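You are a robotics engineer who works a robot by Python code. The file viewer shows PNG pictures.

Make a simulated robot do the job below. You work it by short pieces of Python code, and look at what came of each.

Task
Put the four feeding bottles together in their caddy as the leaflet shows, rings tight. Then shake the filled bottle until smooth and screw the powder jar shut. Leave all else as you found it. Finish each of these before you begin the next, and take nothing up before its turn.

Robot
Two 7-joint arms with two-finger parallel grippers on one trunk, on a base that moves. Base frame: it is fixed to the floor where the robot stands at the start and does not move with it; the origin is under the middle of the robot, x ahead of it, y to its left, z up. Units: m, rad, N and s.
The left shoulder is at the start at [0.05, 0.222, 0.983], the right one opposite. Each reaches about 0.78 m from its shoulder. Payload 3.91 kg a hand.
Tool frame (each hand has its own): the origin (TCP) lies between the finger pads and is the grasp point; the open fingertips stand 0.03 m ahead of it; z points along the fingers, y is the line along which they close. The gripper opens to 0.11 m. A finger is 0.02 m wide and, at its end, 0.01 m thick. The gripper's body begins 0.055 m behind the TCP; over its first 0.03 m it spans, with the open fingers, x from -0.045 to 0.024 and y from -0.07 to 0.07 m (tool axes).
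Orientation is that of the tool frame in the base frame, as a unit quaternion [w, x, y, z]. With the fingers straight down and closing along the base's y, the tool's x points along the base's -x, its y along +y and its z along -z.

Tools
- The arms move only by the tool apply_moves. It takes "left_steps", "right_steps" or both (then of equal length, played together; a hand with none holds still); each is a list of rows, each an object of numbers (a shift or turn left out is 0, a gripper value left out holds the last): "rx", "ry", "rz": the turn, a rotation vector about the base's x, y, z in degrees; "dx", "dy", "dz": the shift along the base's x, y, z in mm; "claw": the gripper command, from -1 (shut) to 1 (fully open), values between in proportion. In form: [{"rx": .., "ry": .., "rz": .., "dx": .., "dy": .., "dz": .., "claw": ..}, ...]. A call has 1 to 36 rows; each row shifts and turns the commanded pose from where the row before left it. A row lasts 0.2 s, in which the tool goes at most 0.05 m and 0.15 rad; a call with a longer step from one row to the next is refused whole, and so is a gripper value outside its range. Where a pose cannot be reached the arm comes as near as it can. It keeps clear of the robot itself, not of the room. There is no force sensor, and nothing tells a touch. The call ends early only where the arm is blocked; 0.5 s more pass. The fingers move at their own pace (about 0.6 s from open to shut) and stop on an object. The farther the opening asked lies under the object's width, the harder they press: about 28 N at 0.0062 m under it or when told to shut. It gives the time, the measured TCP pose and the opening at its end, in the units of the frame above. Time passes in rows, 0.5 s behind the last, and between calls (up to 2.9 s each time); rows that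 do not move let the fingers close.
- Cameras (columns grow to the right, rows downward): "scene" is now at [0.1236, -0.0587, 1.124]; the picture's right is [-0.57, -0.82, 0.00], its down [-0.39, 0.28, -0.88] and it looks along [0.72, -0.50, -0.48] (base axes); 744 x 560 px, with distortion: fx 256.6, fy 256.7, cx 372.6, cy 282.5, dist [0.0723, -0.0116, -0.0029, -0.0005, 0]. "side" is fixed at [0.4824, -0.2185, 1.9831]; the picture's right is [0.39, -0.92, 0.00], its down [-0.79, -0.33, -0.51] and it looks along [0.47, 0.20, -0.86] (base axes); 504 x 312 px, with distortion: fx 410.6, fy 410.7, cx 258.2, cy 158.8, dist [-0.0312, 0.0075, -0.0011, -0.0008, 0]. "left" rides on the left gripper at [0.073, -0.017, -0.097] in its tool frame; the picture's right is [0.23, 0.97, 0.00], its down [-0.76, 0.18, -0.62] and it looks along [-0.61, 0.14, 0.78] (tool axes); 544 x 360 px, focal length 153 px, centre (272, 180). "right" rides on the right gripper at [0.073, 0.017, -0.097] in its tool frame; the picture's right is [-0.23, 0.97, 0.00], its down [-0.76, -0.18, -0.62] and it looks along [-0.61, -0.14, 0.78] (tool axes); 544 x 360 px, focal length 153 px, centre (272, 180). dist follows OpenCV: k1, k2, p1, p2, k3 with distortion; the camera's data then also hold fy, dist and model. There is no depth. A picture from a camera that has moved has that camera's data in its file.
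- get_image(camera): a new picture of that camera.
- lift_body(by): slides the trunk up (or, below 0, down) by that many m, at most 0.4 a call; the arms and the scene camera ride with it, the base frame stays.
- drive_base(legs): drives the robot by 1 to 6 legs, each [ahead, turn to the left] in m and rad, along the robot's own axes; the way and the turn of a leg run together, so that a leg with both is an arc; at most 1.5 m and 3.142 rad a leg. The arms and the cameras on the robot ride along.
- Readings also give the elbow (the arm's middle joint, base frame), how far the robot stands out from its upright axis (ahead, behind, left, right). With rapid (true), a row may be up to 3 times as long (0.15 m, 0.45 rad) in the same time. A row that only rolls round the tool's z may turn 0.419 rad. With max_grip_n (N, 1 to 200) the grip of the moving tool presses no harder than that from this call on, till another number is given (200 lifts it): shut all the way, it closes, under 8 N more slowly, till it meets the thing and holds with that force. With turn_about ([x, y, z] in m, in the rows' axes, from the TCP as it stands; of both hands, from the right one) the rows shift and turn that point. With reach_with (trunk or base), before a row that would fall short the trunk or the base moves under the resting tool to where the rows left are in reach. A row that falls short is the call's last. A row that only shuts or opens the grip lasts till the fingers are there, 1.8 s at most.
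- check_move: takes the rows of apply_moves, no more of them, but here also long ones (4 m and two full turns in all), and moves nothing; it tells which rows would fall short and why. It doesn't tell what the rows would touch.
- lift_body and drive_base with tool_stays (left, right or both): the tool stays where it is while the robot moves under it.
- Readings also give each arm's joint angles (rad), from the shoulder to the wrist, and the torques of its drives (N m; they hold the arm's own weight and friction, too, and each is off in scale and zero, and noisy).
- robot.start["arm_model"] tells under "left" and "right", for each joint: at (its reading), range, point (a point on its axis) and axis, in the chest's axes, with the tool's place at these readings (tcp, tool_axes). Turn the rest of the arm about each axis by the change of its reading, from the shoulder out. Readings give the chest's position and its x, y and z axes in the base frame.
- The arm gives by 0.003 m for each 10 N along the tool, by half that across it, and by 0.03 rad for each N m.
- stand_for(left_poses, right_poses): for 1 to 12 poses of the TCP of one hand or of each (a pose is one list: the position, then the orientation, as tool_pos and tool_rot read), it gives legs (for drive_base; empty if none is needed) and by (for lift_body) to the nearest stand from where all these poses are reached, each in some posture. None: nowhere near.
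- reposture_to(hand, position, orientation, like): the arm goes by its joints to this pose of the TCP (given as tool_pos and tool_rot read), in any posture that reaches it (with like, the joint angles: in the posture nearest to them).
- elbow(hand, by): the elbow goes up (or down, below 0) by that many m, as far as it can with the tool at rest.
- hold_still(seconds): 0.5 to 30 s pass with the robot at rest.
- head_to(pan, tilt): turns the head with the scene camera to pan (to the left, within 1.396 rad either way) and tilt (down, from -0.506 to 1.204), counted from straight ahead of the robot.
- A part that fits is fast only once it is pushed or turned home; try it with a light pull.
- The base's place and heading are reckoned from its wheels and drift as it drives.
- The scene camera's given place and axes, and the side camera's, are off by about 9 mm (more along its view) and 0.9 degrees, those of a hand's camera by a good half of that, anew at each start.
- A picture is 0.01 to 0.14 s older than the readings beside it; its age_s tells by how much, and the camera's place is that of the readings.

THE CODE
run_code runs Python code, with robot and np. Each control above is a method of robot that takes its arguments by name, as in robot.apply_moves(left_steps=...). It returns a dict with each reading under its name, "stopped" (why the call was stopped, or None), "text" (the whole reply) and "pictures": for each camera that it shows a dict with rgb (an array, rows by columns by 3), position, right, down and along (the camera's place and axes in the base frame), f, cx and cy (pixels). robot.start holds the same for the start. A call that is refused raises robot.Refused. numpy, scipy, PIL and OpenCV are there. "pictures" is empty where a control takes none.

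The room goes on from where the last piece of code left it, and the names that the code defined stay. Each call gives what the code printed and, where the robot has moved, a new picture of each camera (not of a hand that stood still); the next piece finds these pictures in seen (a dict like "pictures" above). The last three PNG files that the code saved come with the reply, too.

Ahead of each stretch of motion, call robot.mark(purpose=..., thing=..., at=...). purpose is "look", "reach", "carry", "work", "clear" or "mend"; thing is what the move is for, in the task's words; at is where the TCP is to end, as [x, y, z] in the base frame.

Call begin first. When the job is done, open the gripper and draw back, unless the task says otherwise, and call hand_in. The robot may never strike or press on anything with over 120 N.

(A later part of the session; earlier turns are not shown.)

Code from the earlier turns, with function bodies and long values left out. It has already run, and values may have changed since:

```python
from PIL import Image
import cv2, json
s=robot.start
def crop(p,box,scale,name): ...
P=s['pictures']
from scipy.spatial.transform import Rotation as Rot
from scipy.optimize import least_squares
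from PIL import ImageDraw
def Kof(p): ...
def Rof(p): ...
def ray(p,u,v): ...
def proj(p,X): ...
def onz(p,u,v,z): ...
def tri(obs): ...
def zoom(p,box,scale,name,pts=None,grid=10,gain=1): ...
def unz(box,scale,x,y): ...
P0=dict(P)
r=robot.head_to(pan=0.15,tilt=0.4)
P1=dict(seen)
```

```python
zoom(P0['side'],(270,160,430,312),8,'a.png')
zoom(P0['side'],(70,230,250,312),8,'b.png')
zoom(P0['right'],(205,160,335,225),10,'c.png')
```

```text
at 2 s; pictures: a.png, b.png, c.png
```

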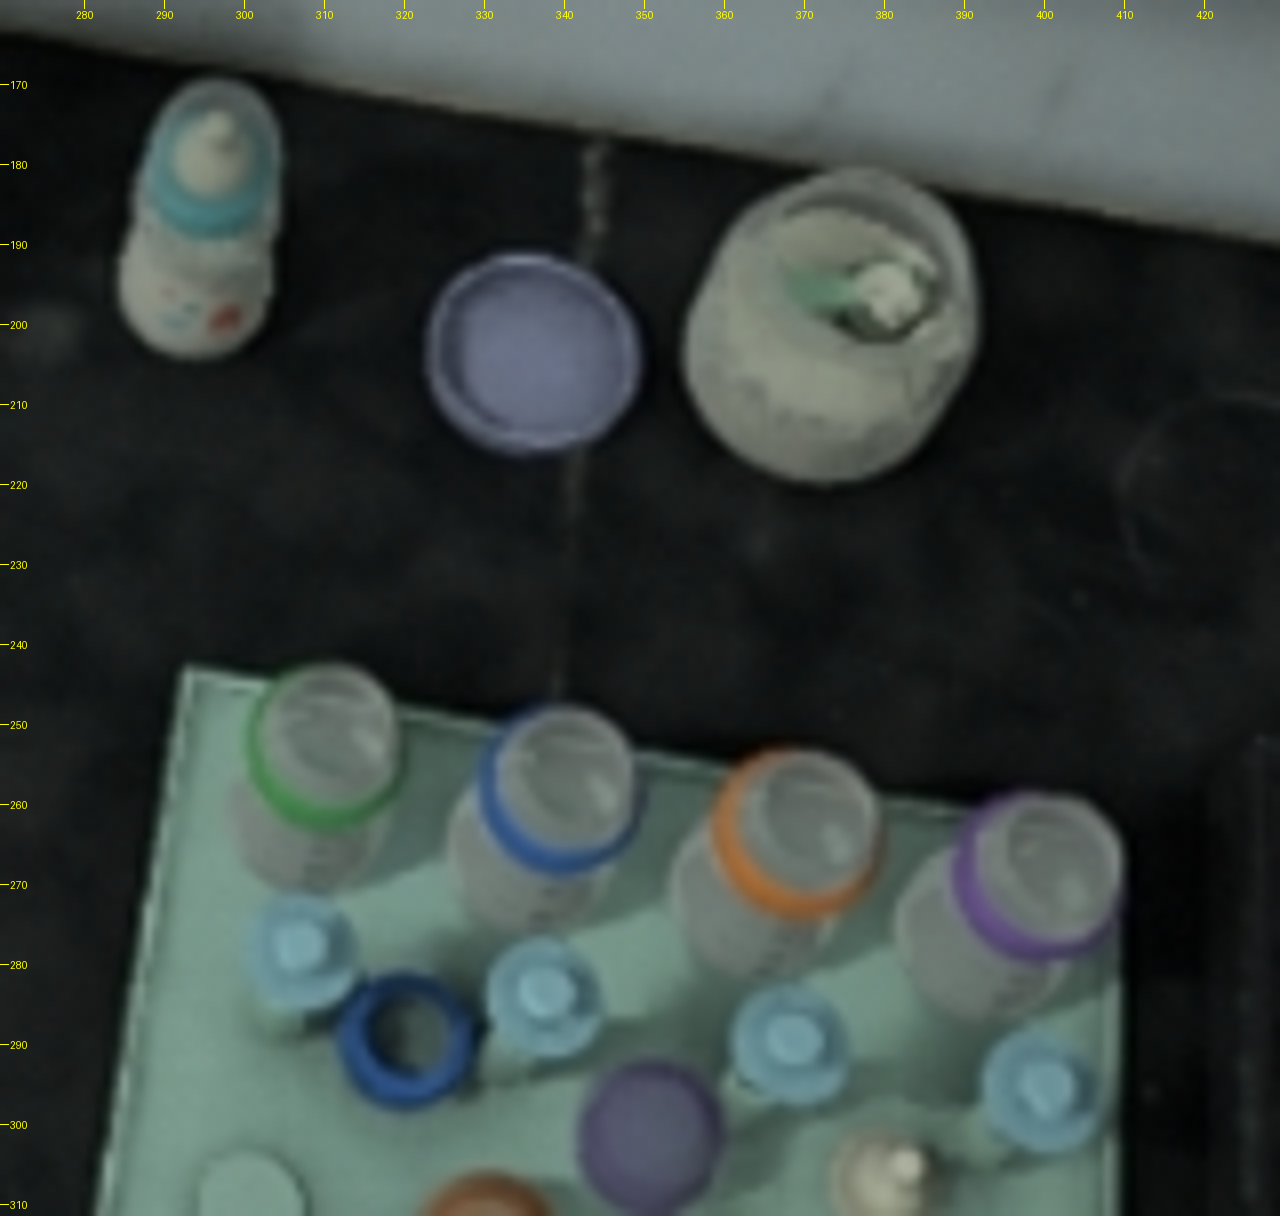

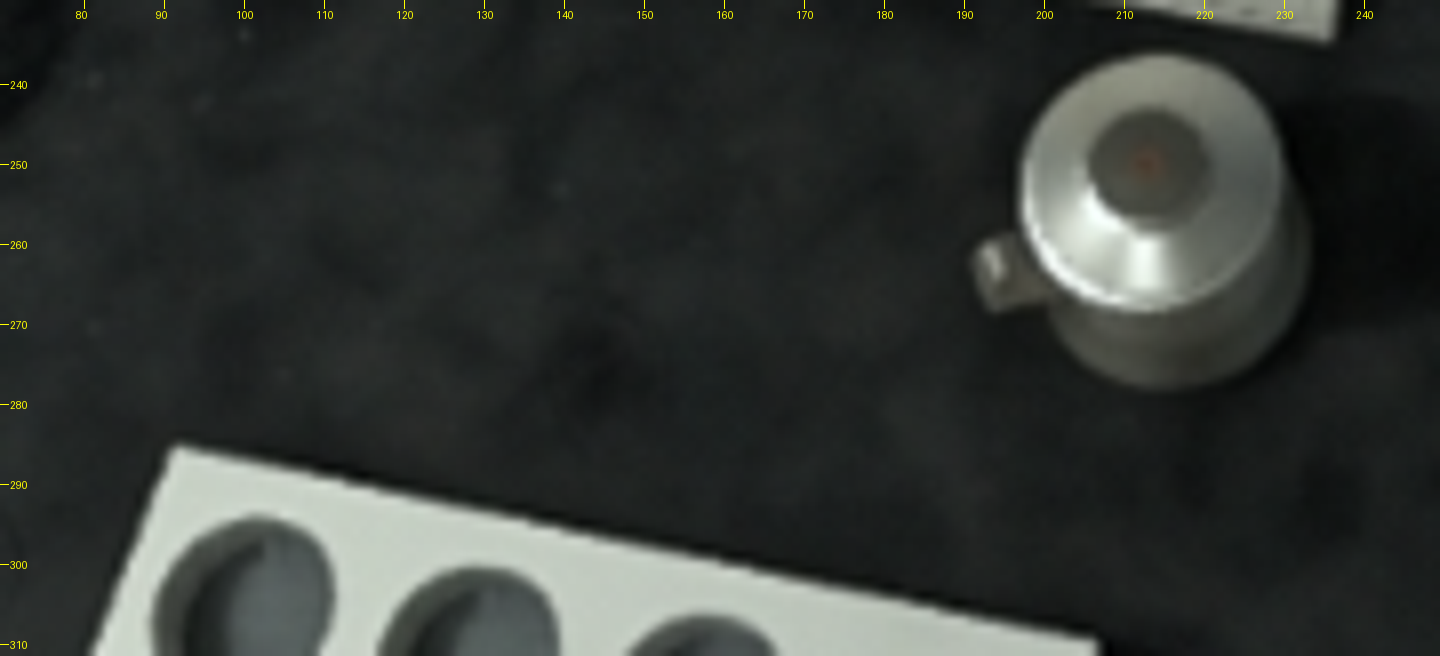

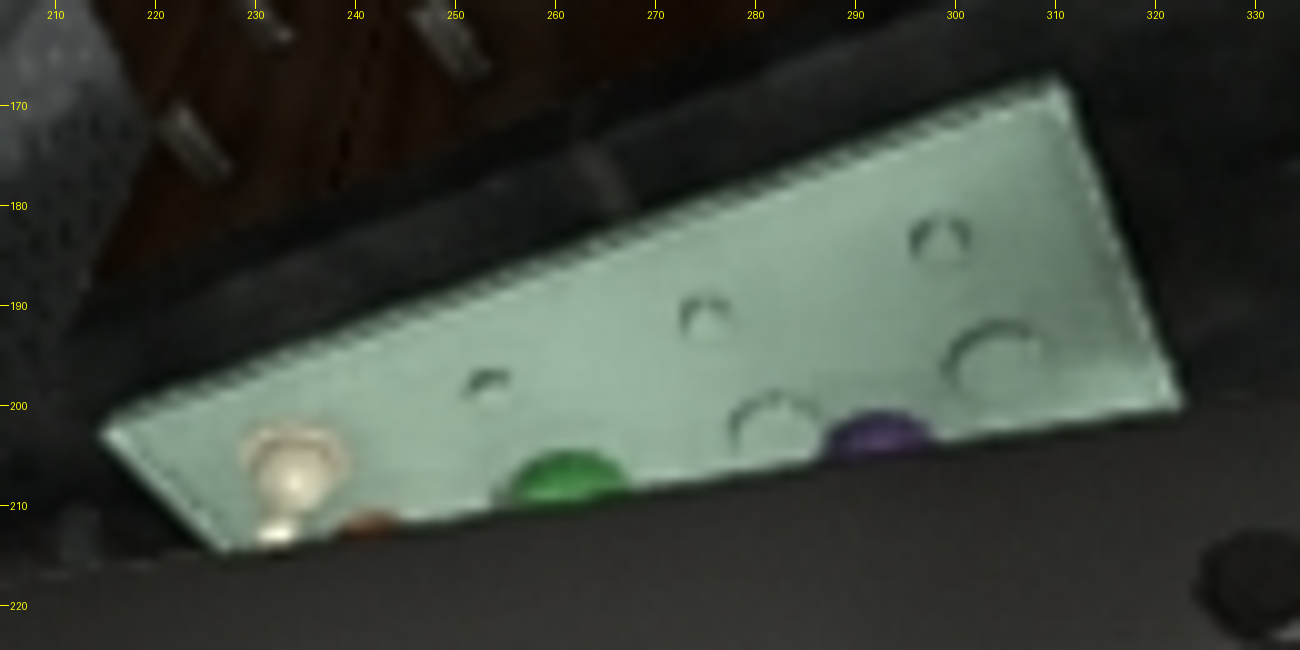

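```python
views={'S0':('scene',P0['scene']),'S1':('scene',P1['scene']),'L0':('left',P0['left']),'R0':('right',P0['right']),'D':('side',P0['side'])}
OBS=[]
def add(view,box,scale,d):
    for k,(x,y) in d.items(): OBS.append((view,k,unz(box,scale,x,y)))
add('S0',(225,180),8,dict(v1=(316,258),v2=(541,216),v3=(736,181),v4=(904,150),tD=(1276,428),tB=(838,447),tC=(1009,406),tA=(893,353),rb=(490,481),rp=(692,550),rg=(995,487),ro=(1153,431),mFL=(668,845),mBL=(66,512),mFR=(1452,500),p1=(732,728),p2=(942,645),p3=(1118,573),bg=(197,203),bo=(616,140),bp=(783,108)))
add('S1',(455,210),5,dict(v1=(279,186),v2=(441,181),v3=(614,175),v4=(781,169),tD=(1215,485),tB=(655,387),tC=(845,389),tA=(706,320),rb=(333,343),rp=(501,431),rg=(815,452),ro=(1016,442),mFL=(461,645),mBL=(52,300),p1=(518,574),p2=(735,567),p3=(955,561),bo=(510,128),bp=(660,121)))
add('L0',(0,105),8,dict(v4=(392,915),v3=(636,915),v2=(875,916),tD=(55,291),tB=(728,575),tC=(485,552),tA=(638,736),ro=(315,443),rg=(568,448),rp=(955,523),mFL=(1108,118),p1=(998,262),p2=(732,258),p3=(464,252),bp=(556,1048),bo=(775,1050)))
add('D',(270,160),8,dict(v1=(301,945),v2=(548,993),v3=(796,1040),v4=(1047,1087),tA=(906,1165),rb=(408,1037),mBL=(187,667),bg=(334,725),bb=(567,768),bo=(811,812),bp=(1059,857)))
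add('R0',(205,160),10,dict(mFL=(1060,82),mFR=(100,432),p1=(941,246),p2=(706,321),p3=(489,391),tD=(277,530)))
add('S1',(230,285),7,dict(cBL=(190,133),cBR=(1319,98),cFL=(51,313),cFR=(1402,258),cFLb=(79,435),cFRb=(1391,376)))
add('L0',(215,120),9,dict(cFR=(84,146),cFL=(1414,164),cBR=(144,457),cBL=(1279,467),cFRb=(113,96),cFLb=(1356,115)))
add('D',(70,230),8,dict(cBL=(175,444),cBR=(1098,640)))
add('S0',(0,110),5,dict(cBR=(835,903),cFR=(922,1005),cFRb=(960,1095)))
add('R0',(380,90),6,dict(cFR=(78,382),cFRb=(33,345)))
add('S1',(250,165),8,dict(fLp=(542,434),fLm=(1352,452),lTL=(50,54),lTR=(1230,62),lBL=(48,897)))
add('D',(80,105),7,dict(lTL=(49,81),lTR=(1146,256),lBL=(128,728)))
add('S0',(0,110),5,dict(lTR=(396,70),fLm=(302,378)))
def corr(p,e):
    q=dict(p); R=Rof(p)
    q['position']=np.array(p['position'])+R.T@e[:3]
    R2=Rot.from_rotvec(e[3:6]).as_matrix().T@R
    q['right'],q['down'],q['along']=R2
    return q
def qR(q): return Rot.from_quat([q[1],q[2],q[3],q[0]])
RL=qR(s['left_tool_rot']);FIX={'fLp':np.array(s['left_tool_pos'])+RL.apply([0,0.060,0.03]),'fLm':np.array(s['left_tool_pos'])+RL.apply([0,-0.060,0.03])}
CAMS=['scene','left','right','side']
def bundle():
    names=sorted({k for _,k,_ in OBS if k not in FIX and sum(1 for o in OBS if o[1]==k)>1})
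    X0=[tri([(views[v][1],*uv) for v,k2,uv in OBS if k2==k])[0] for k in names]
    sig={'scene':[.004,.004,.008,.009,.009,.009],'side':[.004,.004,.008,.009,.009,.009],'left':[.0025,.0025,.004,.005,.005,.005],'right':[.0025,.0025,.004,.005,.005,.005]}
    def f(x):
        E={c:x[6*i:6*i+6] for i,c in enumerate(CAMS)}
        X=dict(zip(names,x[24:].reshape(-1,3)));X.update(FIX)
        V={v:corr(p,E[c]) for v,(c,p) in views.items()}
        res=[(proj(V[v],X[k])-uv)/0.4 for v,k,uv in OBS if k in X]
        return np.concatenate(res+[E[c]/sig[c] for c in CAMS])
    o=least_squares(f,np.r_[np.zeros(24),np.ravel(X0)],loss='soft_l1')
    x=o.x;E={c:x[6*i:6*i+6] for i,c in enumerate(CAMS)};X=dict(zip(names,x[24:].reshape(-1,3)))
    return E,X,o
E,X,o=bundle()
for c in E: print(c,E[c])
V={v:corr(p,E[c]) for v,(c,p) in views.items()}
for k in X: print(k,X[k],[(v,np.round(proj(V[v],X[k])-uv,1).tolist()) for v,k2,uv in OBS if k2==k])
for k in FIX: print(k,[(v,np.round(proj(V[v],FIX[k])-uv,1).tolist()) for v,k2,uv in OBS if k2==k])
```

```text
scene [0.01   0.0087 0.0132 0.0061 0.0044 0.0056]
left [-0.0046 -0.0008 -0.0002 -0.0065 -0.0079  0.0035]
right [ 0.0005  0.005   0.0079 -0.0066  0.0026 -0.0024]
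side [ 0.0023 -0.      0.003   0.0046 -0.0031 -0.0013]
bg [ 0.8515 -0.2082  0.968 ] [('S0', [0.0, -0.0]), ('D', [-0.0, -0.0])]
bo [ 0.8821 -0.3567  0.9692] [('S0', [-0.1, -0.2]), ('S1', [-0.7, 0.6]), ('L0', [-0.2, 0.2]), ('D', [0.2, 0.3])]
bp [ 0.8982 -0.4312  0.9702] [('S0', [0.1, 0.2]), ('S1', [-0.2, 0.5]), ('L0', [-0.4, 0.5]), ('D', [-0.1, -0.0])]
cBL [0.5614 0.2922 0.8925] [('S1', [0.1, 0.1]), ('L0', [0.0, 0.4]), ('D', [-0.1, 0.1])]
cBR [ 0.6273 -0.0149  0.8919] [('S1', [-0.1, 0.1]), ('L0', [-0.2, -0.2]), ('D', [0.1, -0.1]), ('S0', [-0.1, -0.1])]
cFL [0.4745 0.2735 0.8926] [('S1', [0.1, 0.0]), ('L0', [0.1, 0.0])]
cFLb [0.4755 0.275  0.8586] [('S1', [-0.3, -0.1]), ('L0', [-0.6, -0.1])]
cFR [ 0.5401 -0.033   0.8927] [('S1', [-0.1, 0.0]), ('L0', [-0.1, 0.0]), ('S0', [0.1, 0.1]), ('R0', [0.2, 0.1])]
cFRb [ 0.5402 -0.0329  0.86  ] [('S1', [-0.1, -0.5]), ('L0', [0.3, -0.2]), ('S0', [0.1, 0.1]), ('R0', [-0.2, -0.1])]
lBL [0.7605 0.419  0.8643] [('S1', [-0.0, -0.0]), ('D', [0.0, 0.0])]
lTL [0.9055 0.4501 1.125 ] [('S1', [0.2, 0.0]), ('D', [-0.2, -0.0])]
lTR [0.995  0.0382 1.1247] [('S1', [0.1, 0.1]), ('D', [0.8, 0.1]), ('S0', [-0.3, 0.0])]
mBL [ 0.8875 -0.1528  0.8676] [('S0', [0.0, -0.1]), ('S1', [-0.2, 0.1]), ('D', [0.1, 0.1])]
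mFL [ 0.5576 -0.2229  0.8659] [('S0', [-0.4, -0.1]), ('S1', [-0.2, 0.6]), ('L0', [-1.4, 0.1]), ('R0', [-0.1, -0.0])]
mFR [ 0.6268 -0.5429  0.8678] [('S0', [0.2, 0.0]), ('R0', [0.2, 0.1])]
p1 [ 0.6075 -0.2626  0.8672] [('S0', [-0.3, -0.2]), ('S1', [0.1, 0.0]), ('L0', [0.1, 0.0]), ('R0', [-0.3, -0.2])]
p2 [ 0.6229 -0.337   0.8675] [('S0', [-0.1, -0.2]), ('S1', [-0.0, 0.2]), ('L0', [-0.0, -0.1]), ('R0', [-0.1, 0.1])]
p3 [ 0.6381 -0.4112  0.8679] [('S0', [0.4, -0.0]), ('S1', [-0.1, 0.1]), ('L0', [-0.1, -0.0]), ('R0', [0.3, 0.3])]
rb [ 0.7915 -0.2643  0.8841] [('S0', [0.0, -0.0]), ('S1', [0.3, 0.1]), ('D', [-0.3, -0.3])]
rg [ 0.692  -0.3983  0.884 ] [('S0', [0.2, -0.1]), ('S1', [-0.1, -0.1]), ('L0', [0.0, -0.1])]
ro [ 0.7065 -0.4715  0.8855] [('S0', [0.1, -0.0]), ('S1', [-0.3, 0.3]), ('L0', [-0.3, 0.1])]
rp [ 0.6964 -0.2932  0.884 ] [('S0', [0.0, -0.2]), ('S1', [0.1, -0.0]), ('L0', [0.2, -0.1])]
tA [ 0.8107 -0.4249  0.8971] [('S0', [-0.1, -0.1]), ('S1', [0.1, -0.4]), ('L0', [0.3, -0.3]), ('D', [0.2, 0.1])]
tB [ 0.722  -0.3574  0.8971] [('S0', [0.2, -0.0]), ('S1', [0.1, -0.3]), ('L0', [0.3, -0.2])]
tC [ 0.7287 -0.4272  0.8971] [('S0', [0.4, -0.1]), ('S1', [0.0, -0.3]), ('L0', [0.3, -0.2])]
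tD [ 0.6536 -0.4857  0.8971] [('S0', [0.2, 0.1]), ('S1', [0.1, -0.5]), ('L0', [0.2, -0.0]), ('R0', [0.0, -0.1])]
v1 [ 0.7829 -0.2224  0.963 ] [('S0', [-0.5, -0.1]), ('S1', [0.3, 0.2]), ('D', [0.0, -0.0])]
v2 [ 0.7983 -0.2967  0.9633] [('S0', [-0.1, 0.2]), ('S1', [1.1, 0.1]), ('L0', [0.1, 0.3]), ('D', [-0.2, -0.1])]
v3 [ 0.8141 -0.3712  0.9634] [('S0', [-0.1, 0.2]), ('S1', [0.1, 0.1]), ('L0', [-0.1, 0.1]), ('D', [-0.1, -0.1])]
v4 [ 0.8298 -0.4454  0.964 ] [('S0', [-0.1, 0.1]), ('S1', [0.4, -0.2]), ('L0', [0.2, -0.1]), ('D', [-0.1, -0.1])]
fLp [('S1', [1.3, -0.2])]
fLm [('S1', [-0.5, -0.4]), ('S0', [0.0, 0.5])]
at 2 s; pictures: none, as the robot has not moved
```

```python
zoom(P0['left'],(150,0,400,130),6,'a.png',gain=2.5)
zoom(P0['right'],(200,0,480,170),5,'b.png',gain=2.5)
zoom(P1['scene'],(150,340,744,560),2.5,'c.png',grid=20,gain=2.5)
th=np.radians(12.08); U=np.array([np.cos(th),np.sin(th),0]);W=np.array([-np.sin(th),np.cos(th),0])
def uw(X): return np.array([X@U,X@W,X[2]])
for k in X: print(k,uw(X[k]))
print('yellow',tri([(V['L0'],245,70),(V['R0'],300,87),(V['S0'],313,550)]))
```

```text
bg [ 0.7891 -0.3818  0.968 ]
bo [ 0.7879 -0.5334  0.9692]
bp [ 0.7881 -0.6096  0.9702]
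cBL [0.6101 0.1682 0.8925]
cBR [ 0.6103 -0.1458  0.8919]
cFL [0.5212 0.1681 0.8926]
cFLb [0.5225 0.1694 0.8586]
cFR [ 0.5213 -0.1453  0.8927]
cFRb [ 0.5213 -0.1452  0.86  ]
lBL [0.8313 0.2506 0.8643]
lTL [0.9797 0.2506 1.125 ]
lTR [ 0.981  -0.1709  1.1247]
mBL [ 0.8358 -0.3352  0.8676]
mFL [ 0.4986 -0.3347  0.8659]
mFR [ 0.4993 -0.662   0.8678]
p1 [ 0.539  -0.3839  0.8672]
p2 [ 0.5386 -0.4599  0.8675]
p3 [ 0.5379 -0.5357  0.8679]
rb [ 0.7186 -0.424   0.8841]
rg [ 0.5933 -0.5343  0.884 ]
ro [ 0.5922 -0.6089  0.8855]
rp [ 0.6196 -0.4324  0.884 ]
tA [ 0.7038 -0.5851  0.8971]
tB [ 0.6312 -0.5006  0.8971]
tC [ 0.6232 -0.5702  0.8971]
tD [ 0.5374 -0.6117  0.8971]
v1 [ 0.719  -0.3813  0.963 ]
v2 [ 0.7185 -0.4572  0.9633]
v3 [ 0.7184 -0.5334  0.9634]
v4 [ 0.7182 -0.6092  0.964 ]
yellow (array([ 0.4991, -0.1189,  0.0124]), [[-0.2, 0.8], [0.5, -0.5], [1.2, 0.1]])
at 2 s; pictures: a.png, b.png, c.png
```

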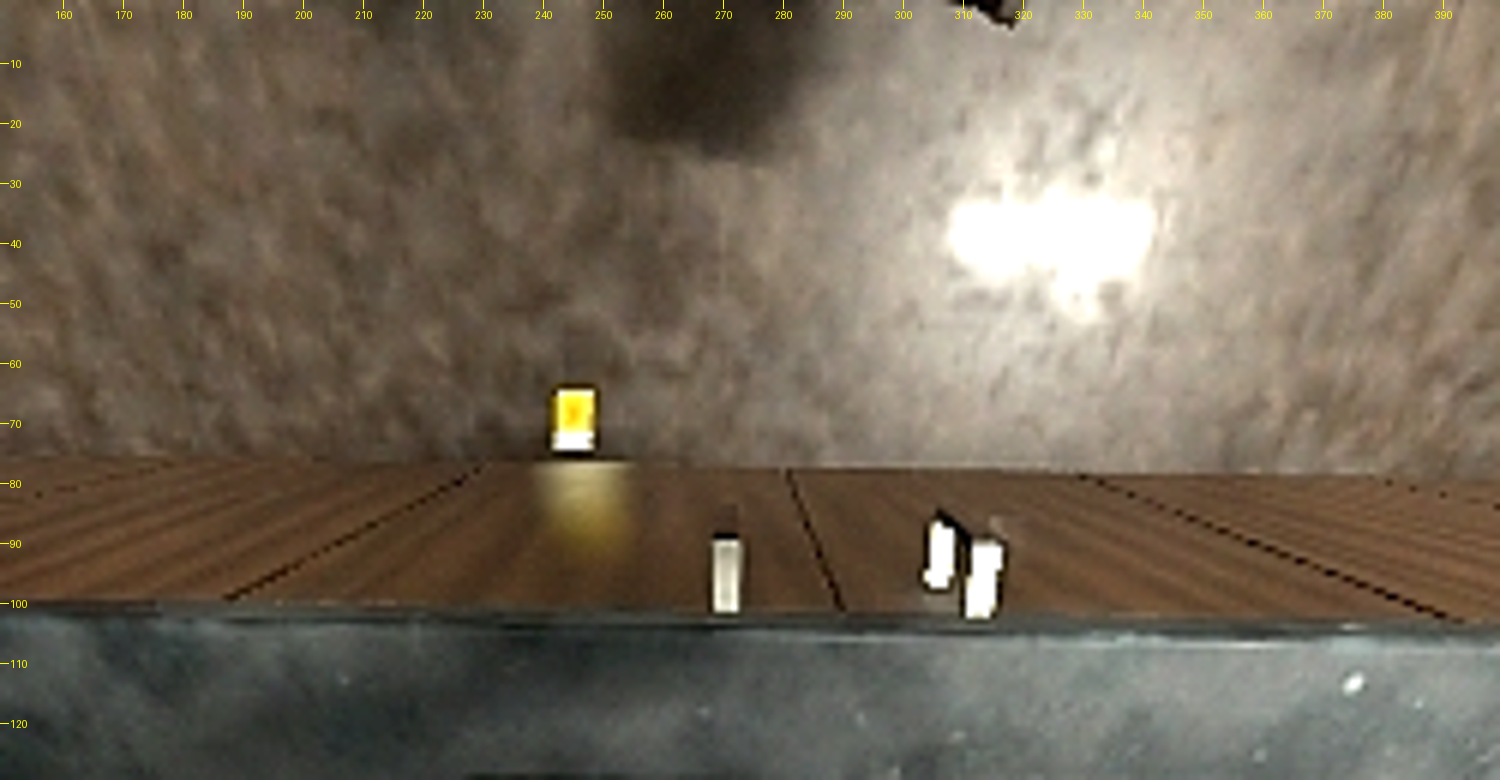

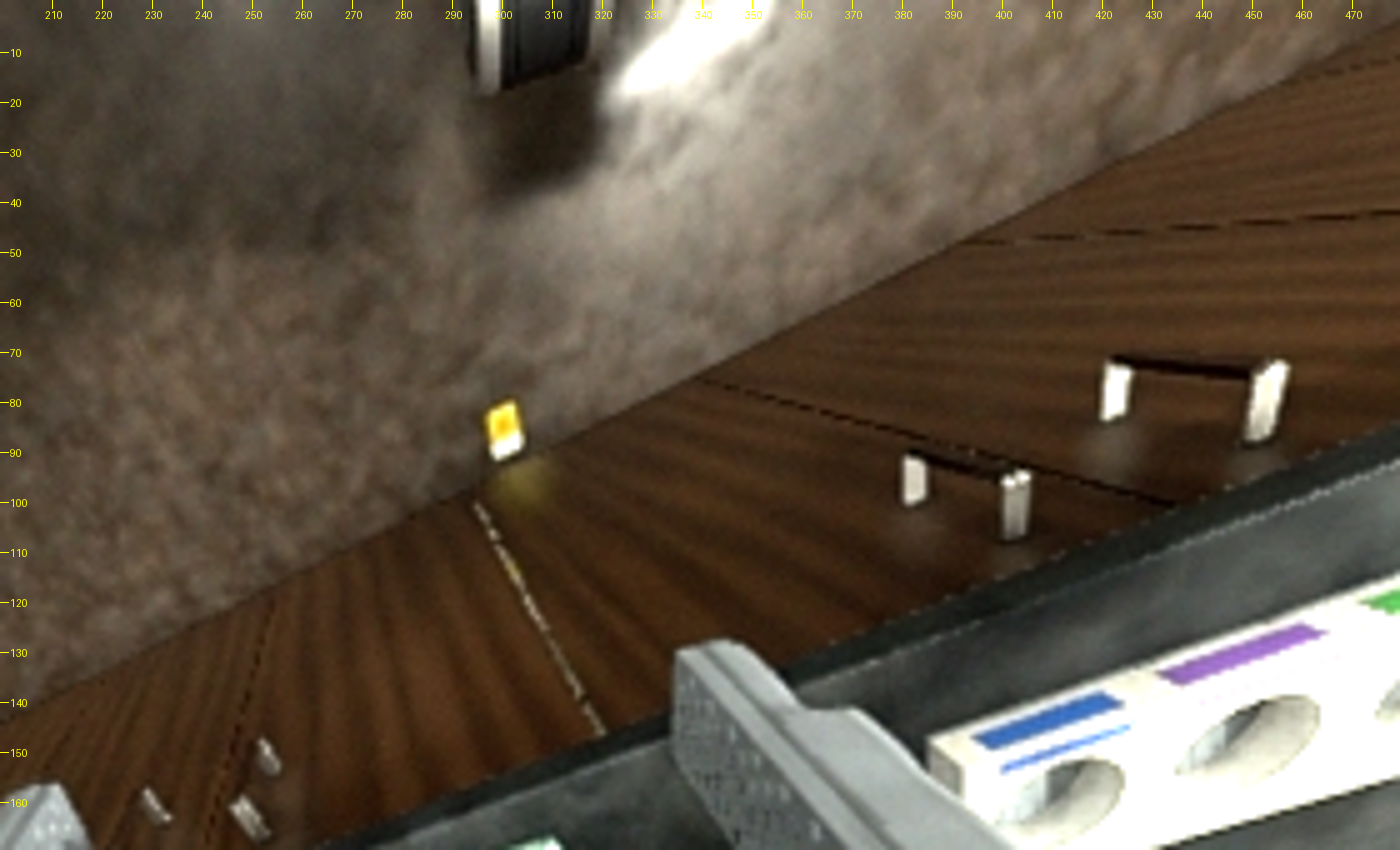

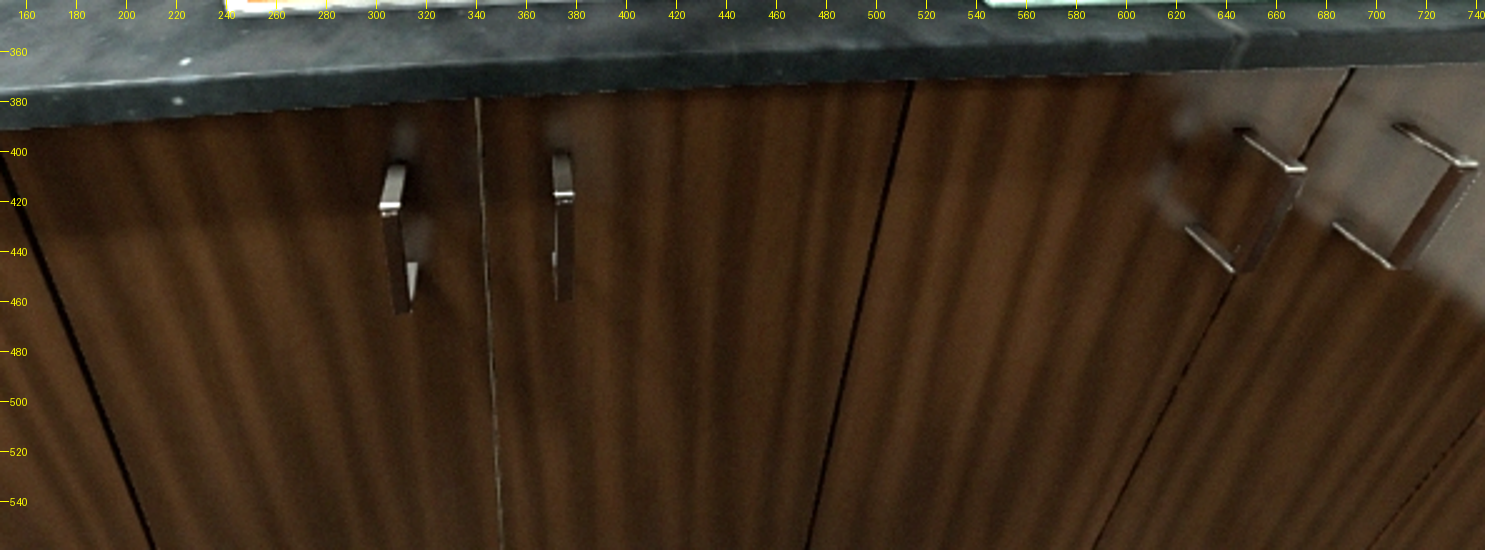

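```python
ZC=0.860
print('edge',[uw(onz(V['L0'],u,v,ZC)) for u,v in [(160,102),(280,104),(380,105)]], [uw(onz(V['S1'],u,v,ZC)) for u,v in [(200,372),(400,363),(620,354)]])
print('yellow',[uw(onz(V['L0'],u,v,0.0)) for u,v in [(242,64),(248.5,64),(242,74.5),(248.5,74.5)]])
print('cab bottom',[uw(onz(V['L0'],u,v,z)) for u,v in [(280,77)] for z in (0,0.1)],[uw(onz(V['R0'],u,v,z)) for u,v in [(338,75)] for z in (0,0.1)])
a=tri([(V['L0'],280.5,77),(V['R0'],338,75)]);print('door seam bottom',uw(a[0]),a[1])
a=tri([(V['L0'],270.5,89),(V['R0'],403,95),(V['S1'],375,417)]);print('handle',uw(a[0]),a[1])
for z in (0.0,0.08,0.15): print('wheel',z,onz(V['R0'],296,18,z),onz(V['R0'],317,12,z),onz(V['L0'],318,4,z))
print('wall',[uw(onz(V['D'],u,v,ZC)) for u,v in [(280,164.5),(344,176),(420,188)]])
print('lid',uw(onz(V['D'],336,203.3,ZC+0.014)),uw(onz(V['D'],322.7,203.3,ZC+0.014)),uw(onz(V['D'],349.3,204,ZC+0.014)))
a=tri([(V['D'],296.6,175),(V['S0'],187.3,187.2),(V['S1'],446.5,218)]);print('filled teat tip',uw(a[0]),a[1])
a=tri([(V['D'],376.5,191),(V['S0'],269.3,190.5),(V['S1'],513,225)]);print('jar mouth',uw(a[0]),a[1])
a=tri([(V['D'],212.5,250),(V['S0'],119.7,230.5),(V['S1'],402.7,246.5)]);print('pot top',uw(a[0]),a[1])
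zoom(P0['scene'],(170,175,300,250),11,'a.png')
zoom(P1['scene'],(425,205,535,270),12,'b.png')
```

```text
edge [array([ 0.465, -0.273,  0.86 ]), array([ 0.4654, -0.0278,  0.86  ]), array([0.4645, 0.1776, 0.86  ])] [array([0.4651, 0.2003, 0.86  ]), array([ 0.46  , -0.0857,  0.86  ]), array([ 0.4643, -0.4228,  0.86  ])]
yellow [array([ 0.4294, -0.2365,  0.    ]), array([ 0.4289, -0.1958,  0.    ]), array([ 0.4839, -0.2426,  0.    ]), array([ 0.4833, -0.2003,  0.    ])]
cab bottom [array([0.4942, 0.0048, 0.    ]), array([0.4855, 0.0008, 0.1   ])] [array([0.508 , 0.0244, 0.    ]), array([ 0.4857, -0.0048,  0.1   ])]
door seam bottom [0.4896 0.0039 0.0737] [[-0.2, 0.4], [0.1, -0.4]]
handle [ 0.4548 -0.0485  0.7595] [[0.1, 0.6], [0.3, -0.6], [0.5, -0.0]]
wheel 0.0 [ 0.171  -0.1058  0.    ] [0.1741 0.0079 0.    ] [0.1304 0.2213 0.    ]
wheel 0.08 [ 0.1795 -0.1168  0.08  ] [ 0.1824 -0.0106  0.08  ] [0.1477 0.2091 0.08  ]
wheel 0.15 [ 0.187  -0.1265  0.15  ] [ 0.1897 -0.0268  0.15  ] [0.1628 0.1985 0.15  ]
wall [array([ 1.087 , -0.2563,  0.86  ]), array([ 1.0838, -0.4591,  0.86  ]), array([ 1.0859, -0.693 ,  0.86  ])]
lid [ 0.9787 -0.4419  0.874 ] [ 0.9713 -0.4032  0.874 ] [ 0.9839 -0.4809  0.874 ]
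filled teat tip [ 0.984  -0.3154  0.9923] [[0.5, 0.4], [0.3, 0.4], [-0.6, -0.5]]
jar mouth [ 0.9919 -0.5421  0.9616] [[1.0, 0.8], [-0.5, 0.1], [-0.6, -0.2]]
pot top [ 0.7425 -0.1351  0.9648] [[0.3, 0.1], [-0.8, -0.1], [0.1, 0.0]]
at 2 s; pictures: a.png, b.png
```

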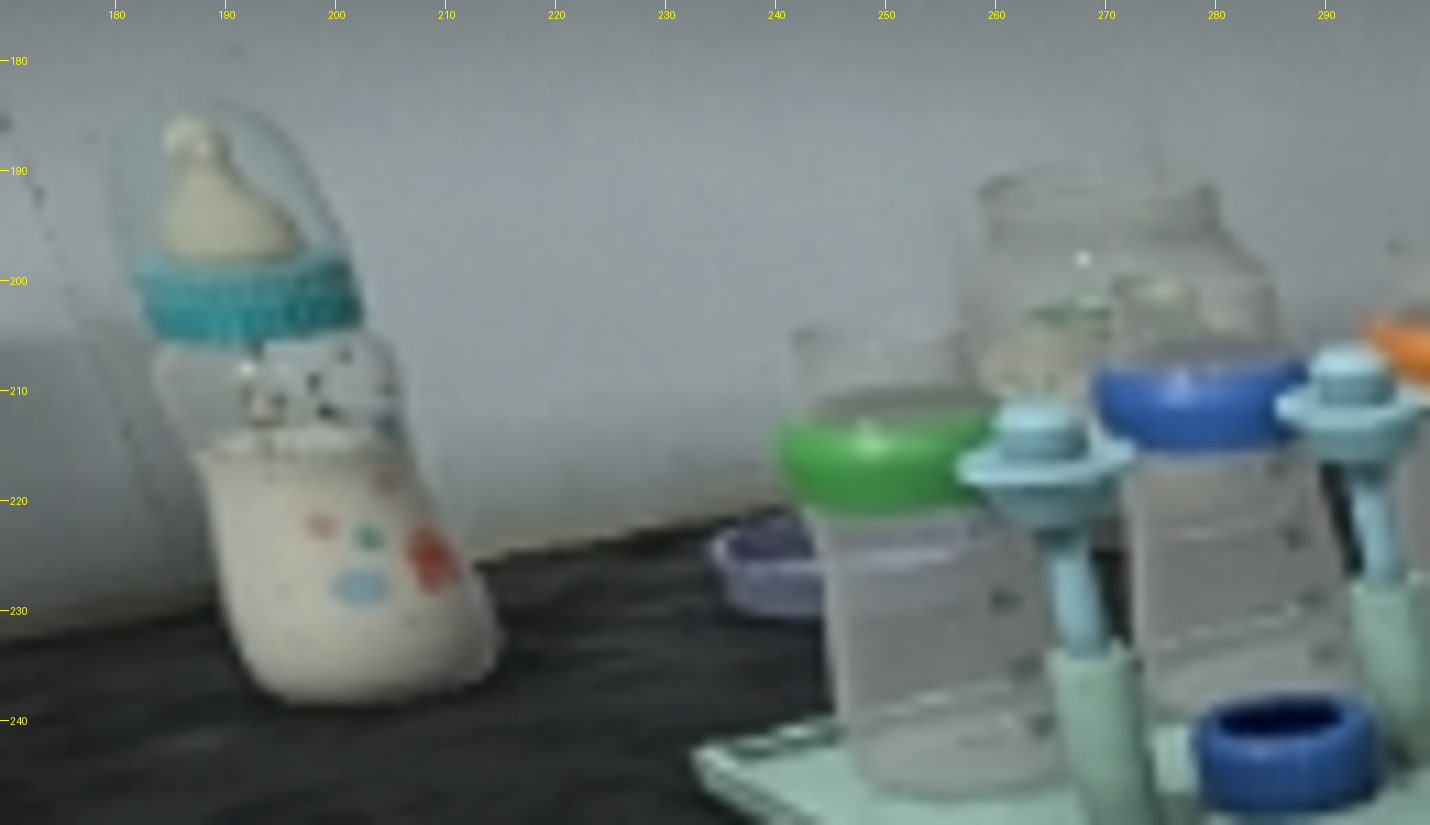

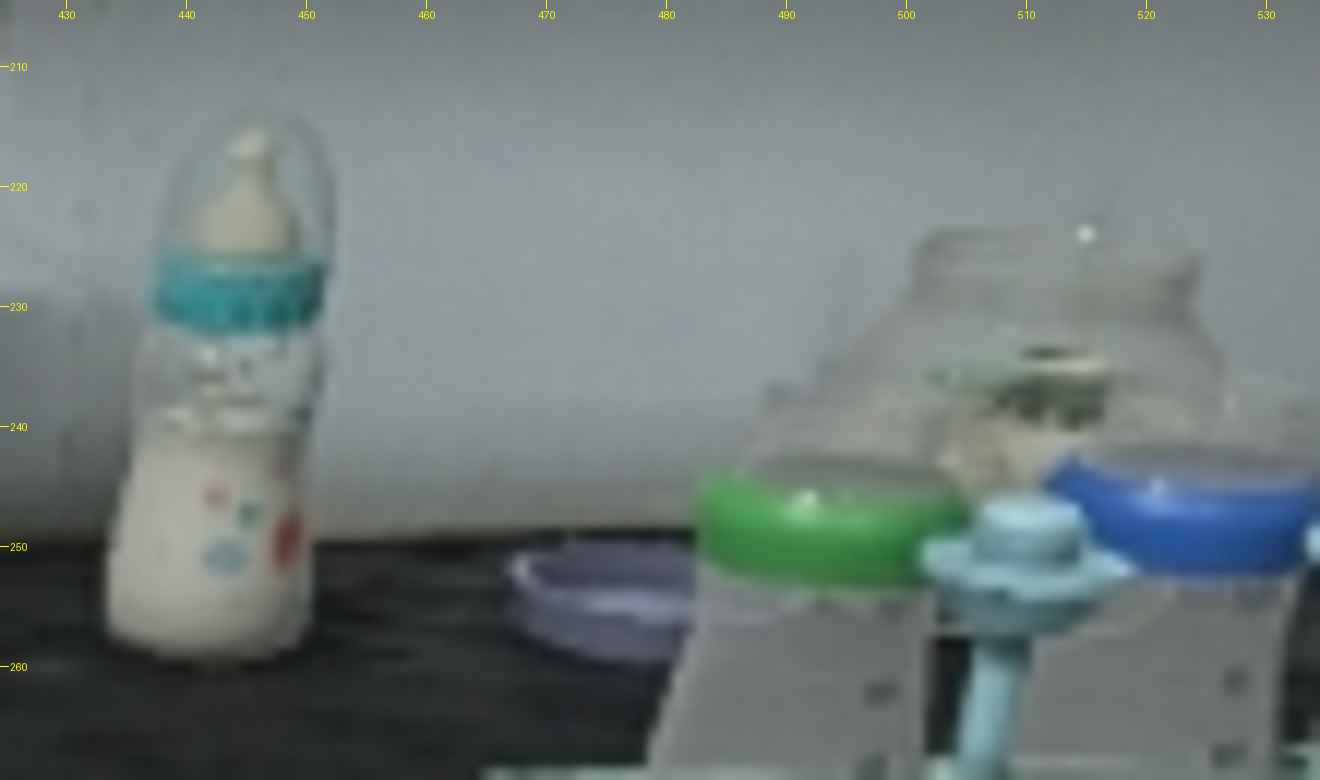

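```python
robot.mark(purpose='look',thing='floor in front of the counter',at=[0.4623,0.0593,1.102])
r=robot.head_to(pan=-0.2,tilt=1.2)
p=robot.get_image(camera='scene')
print(p.keys())
P2=p['pictures']['scene']
print({a:b for a,b in P2.items() if a!='rgb'})
zoom(P2,(0,0,744,560),2,'a.png',grid=40,gain=2.2)
```

```text
dict_keys(['stopped', 'text', 'taken', 'pictures'])
{'position': array([ 0.0993, -0.0122,  1.0648]), 'right': array([-0.201 , -0.9796,  0.    ]), 'down': array([-0.9131,  0.1873, -0.3622]), 'along': array([ 0.3548, -0.0728, -0.9321]), 'f': 256.6, 'cx': 372.6, 'cy': 282.5, 'fy': 256.7, 'dist': array([ 0.0723, -0.0116, -0.0029, -0.0005,  0.    ]), 'model': 'radial', 'age_s': 0.05}
at 3 s; pictures: scene, side, a.png
```

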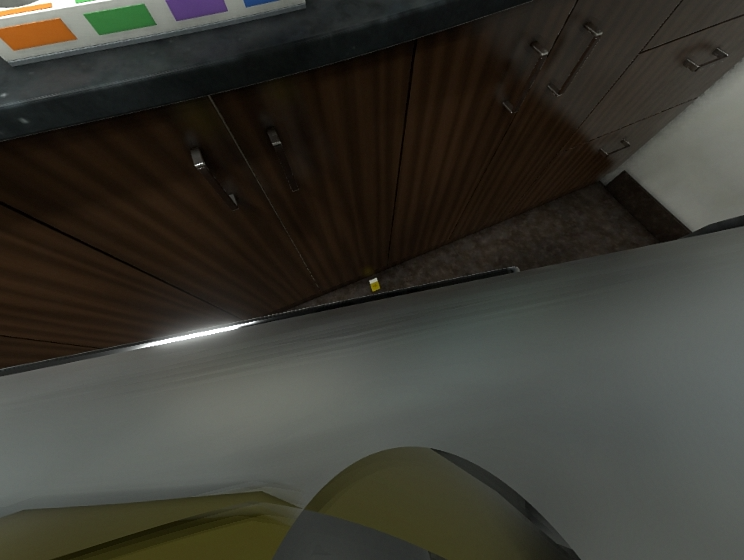

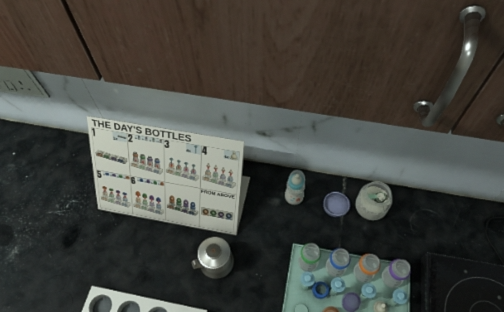

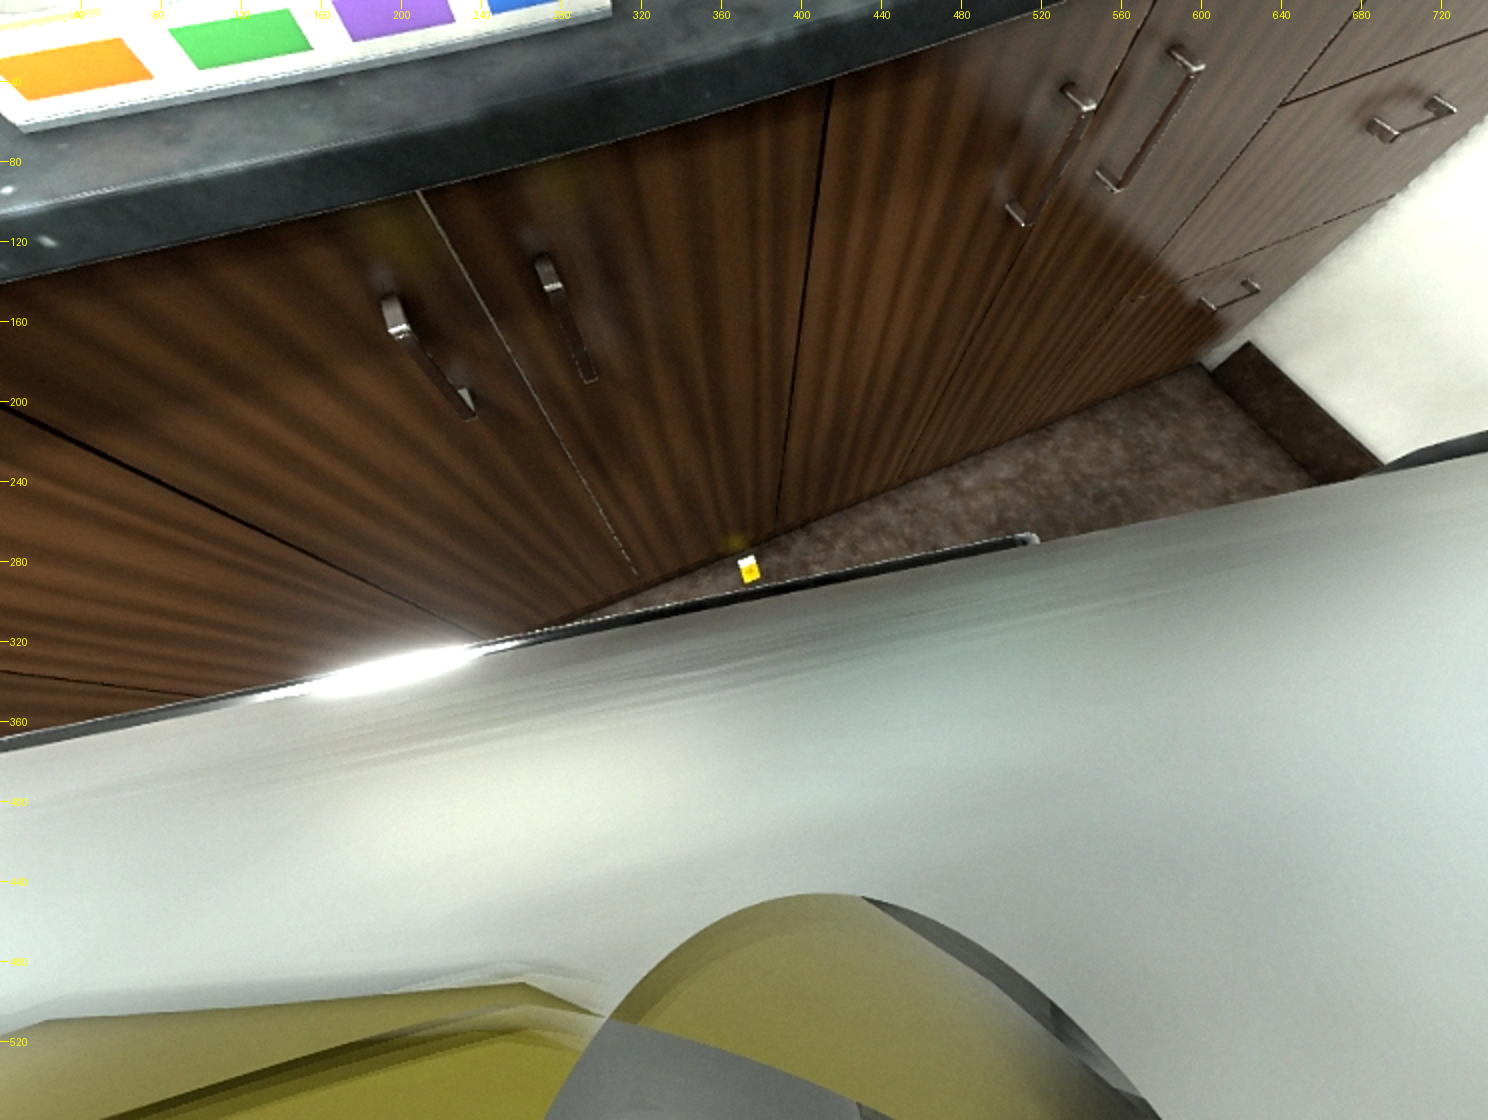

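```python
for z in (0.0,0.1,0.2,0.3,0.6,0.9):
    print(z,'R',[onz(V['R0'],u,0,z)[:2].round(2).tolist() for u in (200,250,290,320,360,400)])
    print(z,'L',[onz(V['L0'],u,0,z)[:2].round(2).tolist() for u in (200,250,290,320,360,400)])
zoom(P0['right'],(270,0,350,50),14,'a.png',gain=2)
zoom(P0['left'],(230,0,350,40),10,'b.png',gain=2)
AM=s['arm_model']
def fk(hand,q,full=False):
    m=AM[hand];R=np.eye(3);t=np.zeros(3);pts=[];axs=[]
    for i in range(7):
        a=np.array(m['axis'][i]);a=a/np.linalg.norm(a);p=np.array(m['point'][i])
        pts.append(R@p+t);axs.append(R@a)
        Ri=Rot.from_rotvec(a*(q[i]-m['at'][i])).as_matrix()
        t=R@(p-Ri@p)+t;R=R@Ri
    pos=R@np.array(m['tcp'])+t;Rt=R@np.array(m['tool_axes']).T
    return (pos,Rt,np.array(pts),np.array(axs)) if full else (pos,Rt)
for h in ('left','right'):
    print(h,fk(h,np.zeros(7),True))
# overhead cabinet bottom edge
for u0 in (0.70,0.75,0.8):
    o_,r_=ray(V['D'],250,100); print(u0,uw(o_+r_*(u0-o_@U)/(r_@U)))
```

```text
0.0 R [[-0.01, -0.59], [0.05, -0.33], [0.1, -0.13], [0.13, 0.03], [0.18, 0.23], [0.23, 0.43]]
0.0 L [[0.25, -0.38], [0.2, -0.13], [0.15, 0.07], [0.12, 0.23], [0.07, 0.43], [0.02, 0.63]]
0.1 R [[0.02, -0.56], [0.07, -0.33], [0.12, -0.14], [0.15, 0.0], [0.19, 0.19], [0.23, 0.38]]
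0.1 L [[0.26, -0.35], [0.21, -0.11], [0.17, 0.07], [0.14, 0.21], [0.1, 0.4], [0.05, 0.58]]
0.2 R [[0.04, -0.54], [0.09, -0.32], [0.13, -0.15], [0.16, -0.02], [0.2, 0.15], [0.24, 0.32]]
0.2 L [[0.28, -0.31], [0.23, -0.1], [0.19, 0.07], [0.16, 0.19], [0.12, 0.36], [0.08, 0.53]]
0.3 R [[0.07, -0.51], [0.11, -0.32], [0.15, -0.16], [0.18, -0.05], [0.21, 0.11], [0.25, 0.26]]
0.3 L [[0.29, -0.28], [0.24, -0.09], [0.21, 0.07], [0.18, 0.18], [0.15, 0.33], [0.12, 0.48]]
0.6 R [[0.15, -0.43], [0.17, -0.3], [0.2, -0.2], [0.22, -0.12], [0.24, -0.02], [0.26, 0.08]]
0.6 L [[0.32, -0.17], [0.29, -0.04], [0.27, 0.06], [0.25, 0.13], [0.23, 0.23], [0.21, 0.33]]
0.9 R [[0.22, -0.35], [0.24, -0.29], [0.25, -0.24], [0.26, -0.2], [0.27, -0.14], [0.28, -0.09]]
0.9 L [[0.36, -0.07], [0.34, -0.0], [0.33, 0.05], [0.32, 0.09], [0.31, 0.14], [0.3, 0.19]]
left (array([ 0.05  ,  0.2222, -0.7756]), array([[-1.    ,  0.0002,  0.0001],
       [ 0.0002,  1.    ,  0.    ],
       [-0.0001,  0.    , -1.    ]]), array([[ 0.05  ,  0.1578,  0.    ],
       [ 0.05  ,  0.2222,  0.    ],
       [ 0.05  ,  0.2222, -0.0893],
       [ 0.0699,  0.2222, -0.2976],
       [ 0.0499,  0.2222, -0.3897],
       [ 0.0499,  0.2222, -0.5856],
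       [ 0.05  ,  0.2222, -0.6406]]), array([[ 0.    , -1.    ,  0.    ],
       [ 1.    ,  0.    ,  0.0001],
       [-0.0001,  0.    ,  1.    ],
       [-0.0001, -1.    ,  0.0001],
       [-0.    ,  0.    ,  1.    ],
       [-0.0002, -1.    , -0.    ],
       [-0.0001, -0.    ,  1.    ]]))
right (array([ 0.05  , -0.2222, -0.7756]), array([[-1.    , -0.0002,  0.    ],
       [-0.0002,  1.    , -0.0001],
       [-0.    , -0.0001, -1.    ]]), array([[ 0.05  , -0.1578,  0.    ],
       [ 0.05  , -0.2222,  0.    ],
       [ 0.05  , -0.2221, -0.0893],
       [ 0.07  , -0.2222, -0.2976],
       [ 0.05  , -0.2222, -0.3898],
       [ 0.0499, -0.2222, -0.5856],
       [ 0.0499, -0.2222, -0.6406]]), array([[ 0.    , -1.    ,  0.    ],
       [-1.    ,  0.    ,  0.    ],
       [ 0.    , -0.0001, -1.    ],
       [ 0.    , -1.    ,  0.0001],
       [-0.0001, -0.0001, -1.    ],
       [ 0.0001, -1.    ,  0.0001],
       [ 0.    , -0.0001, -1.    ]]))
0.7 [ 0.7    -0.2541  1.6408]
0.75 [ 0.75   -0.2426  1.5783]
0.8 [ 0.8    -0.2311  1.5159]
at 3 s; pictures: a.png, b.png
```

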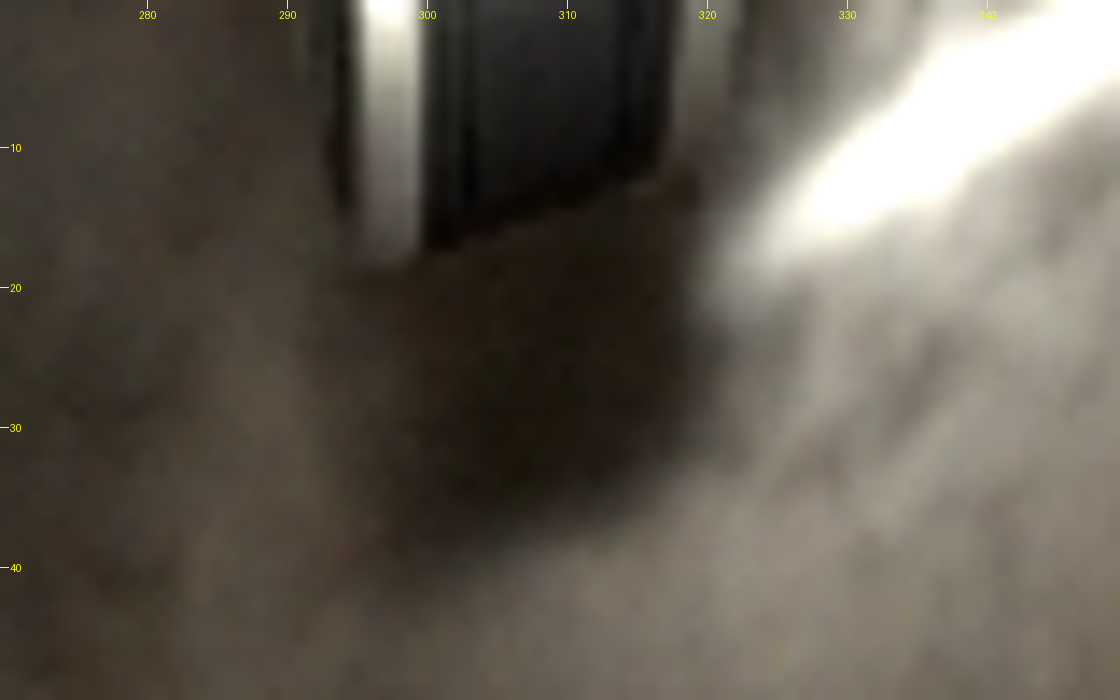

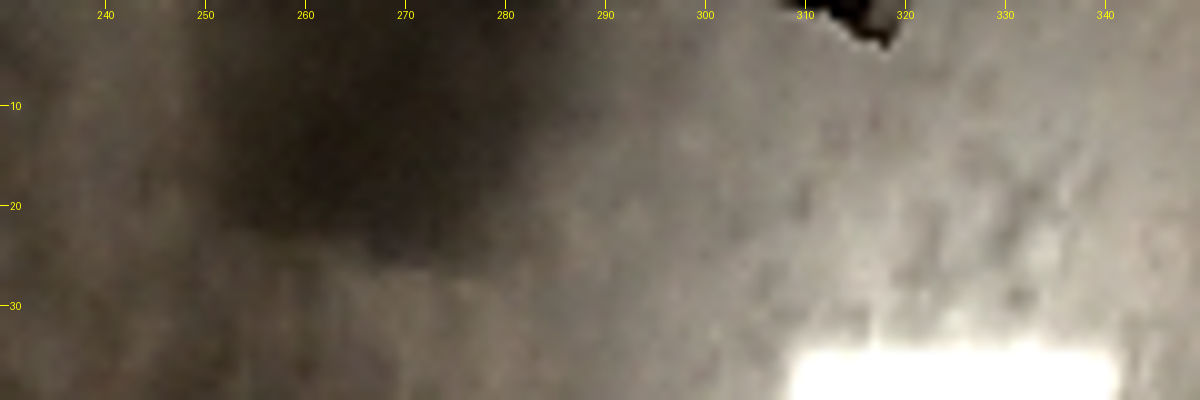

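```python
print(tri([(V['R0'],298,41),(V['L0'],251,23)]),tri([(V['R0'],319,33),(V['L0'],279,27)]))
print(tri([(V['R0'],319,5),(V['L0'],318,4)]))
LIM=np.array(AM['right']['range'])
def jac(hand,q):
    pos,Rt,pts,axs=fk(hand,q,True)
    return pos,Rt,np.vstack([np.cross(axs,pos-pts).T,axs.T]),pts
def ik(hand,pos,Rt,q0,it=80,margin=0.03,freeroll=False):
    q=np.array(q0,float)
    for i in range(it):
        p,R,J,pts=jac(hand,q)
        if freeroll:
            er=np.cross(R[:,2],Rt[:,2])
        else: er=Rot.from_matrix(Rt@R.T).as_rotvec()
        e=np.r_[pos-p,0.3*er];J=J.copy();J[3:]*=0.3
        if np.linalg.norm(e)<2e-4: break
        act=np.ones(7,bool)
        for _ in range(3):
            Ja=J*act;dq=Ja.T@np.linalg.solve(Ja@Ja.T+1e-4*np.eye(6),e)
            bad=((q+dq<LIM[:,0]+margin)&(dq<0)|(q+dq>LIM[:,1]-margin)&(dq>0))&act&((q<LIM[:,0]+margin+1e-6)|(q>LIM[:,1]-margin-1e-6))
            if not bad.any():break
            act&=~bad
        dq*=min(1,0.3/max(np.abs(dq).max(),1e-9))
        q=np.clip(q+dq,LIM[:,0]+margin,LIM[:,1]-margin)
    return q,np.linalg.norm(e),pts
def Rdown(yaw,tilt=0):
    # yaw: heading (deg) in which the hand camera looks and the fingers lean; tilt (deg) from straight down
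    return (Rot.from_euler('z',yaw,degrees=True)*Rot.from_euler('y',-tilt,degrees=True)).as_matrix()@np.diag([-1.,1,-1])
def mintilt(hand,stand,zc,T):
    bu,bw,hd=stand;c,s_=np.cos(np.radians(hd)),np.sin(np.radians(hd))
    d=np.array([T[0]-bu,T[1]-bw]);p=np.array([c*d[0]+s_*d[1],-s_*d[0]+c*d[1],T[2]-zc])
    sy=-0.222 if hand=='right' else 0.222
    yaw=np.degrees(np.arctan2(p[1]-sy,p[0]-0.05))
    for t in (0,10,20,30,40,50,60,75,90):
        for q0 in ([1.4,0.5,1.2 if hand=='right' else -1.2,0.9,-1.2,1.5,-1],[0.5,1.3,1.0 if hand=='right' else -1,1.3,-0.9,1.7,-2]):
            q,e,_=ik(hand,p,Rdown(yaw,t),q0,it=40,freeroll=True,margin=0.06)
            if e<1e-3 and q[3]>0.35: return t
    return None
T={'bp':(0.788,-0.61,0.955),'bo':(0.788,-0.533,0.955),'v4':(0.718,-0.609,0.96),'tA':(0.704,-0.585,0.89),'wo':(0.566,0.126,0.96),'woH':(0.566,0.126,1.08),'wg':(0.566,0.05,0.96)}
for st in [(0.22,-0.05,0),(0.22,0.0,0),(0.22,-0.1,15),(0.22,-0.05,15),(0.22,-0.12,25),(0.2,-0.1,30),(0.2,-0.15,35)]:
    print(st,{k:mintilt('right',st,1.2,v) for k,v in T.items()})
```

```text
(array([ 0.2727, -0.1088,  0.008 ]), [[-0.1, 1.3], [0.4, -1.3]]) (array([ 0.2517,  0.0425, -0.1063]), [[0.3, -1.2], [-0.5, 1.0]])
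(array([-0.0234,  0.3117, -0.9707]), [[6.2, -10.7], [-7.9, 6.6]])
(0.22, -0.05, 0) {'bp': 20, 'bo': 0, 'v4': 0, 'tA': 0, 'wo': 0, 'woH': 0, 'wg': 0}
(0.22, 0.0, 0) {'bp': 30, 'bo': 10, 'v4': 10, 'tA': 0, 'wo': 0, 'woH': 0, 'wg': 0}
(0.22, -0.1, 15) {'bp': 0, 'bo': 0, 'v4': 0, 'tA': 0, 'wo': 0, 'woH': 0, 'wg': 0}
(0.22, -0.05, 15) {'bp': 10, 'bo': 0, 'v4': 0, 'tA': 0, 'wo': 0, 'woH': 0, 'wg': 0}
(0.22, -0.12, 25) {'bp': 0, 'bo': 0, 'v4': 0, 'tA': 0, 'wo': 0, 'woH': 0, 'wg': 0}
(0.2, -0.1, 30) {'bp': 0, 'bo': 0, 'v4': 0, 'tA': 0, 'wo': 0, 'woH': 0, 'wg': 0}
(0.2, -0.15, 35) {'bp': 0, 'bo': 0, 'v4': 0, 'tA': 0, 'wo': 0, 'woH': 0, 'wg': 0}
at 3 s; pictures: none, as the robot has not moved
```

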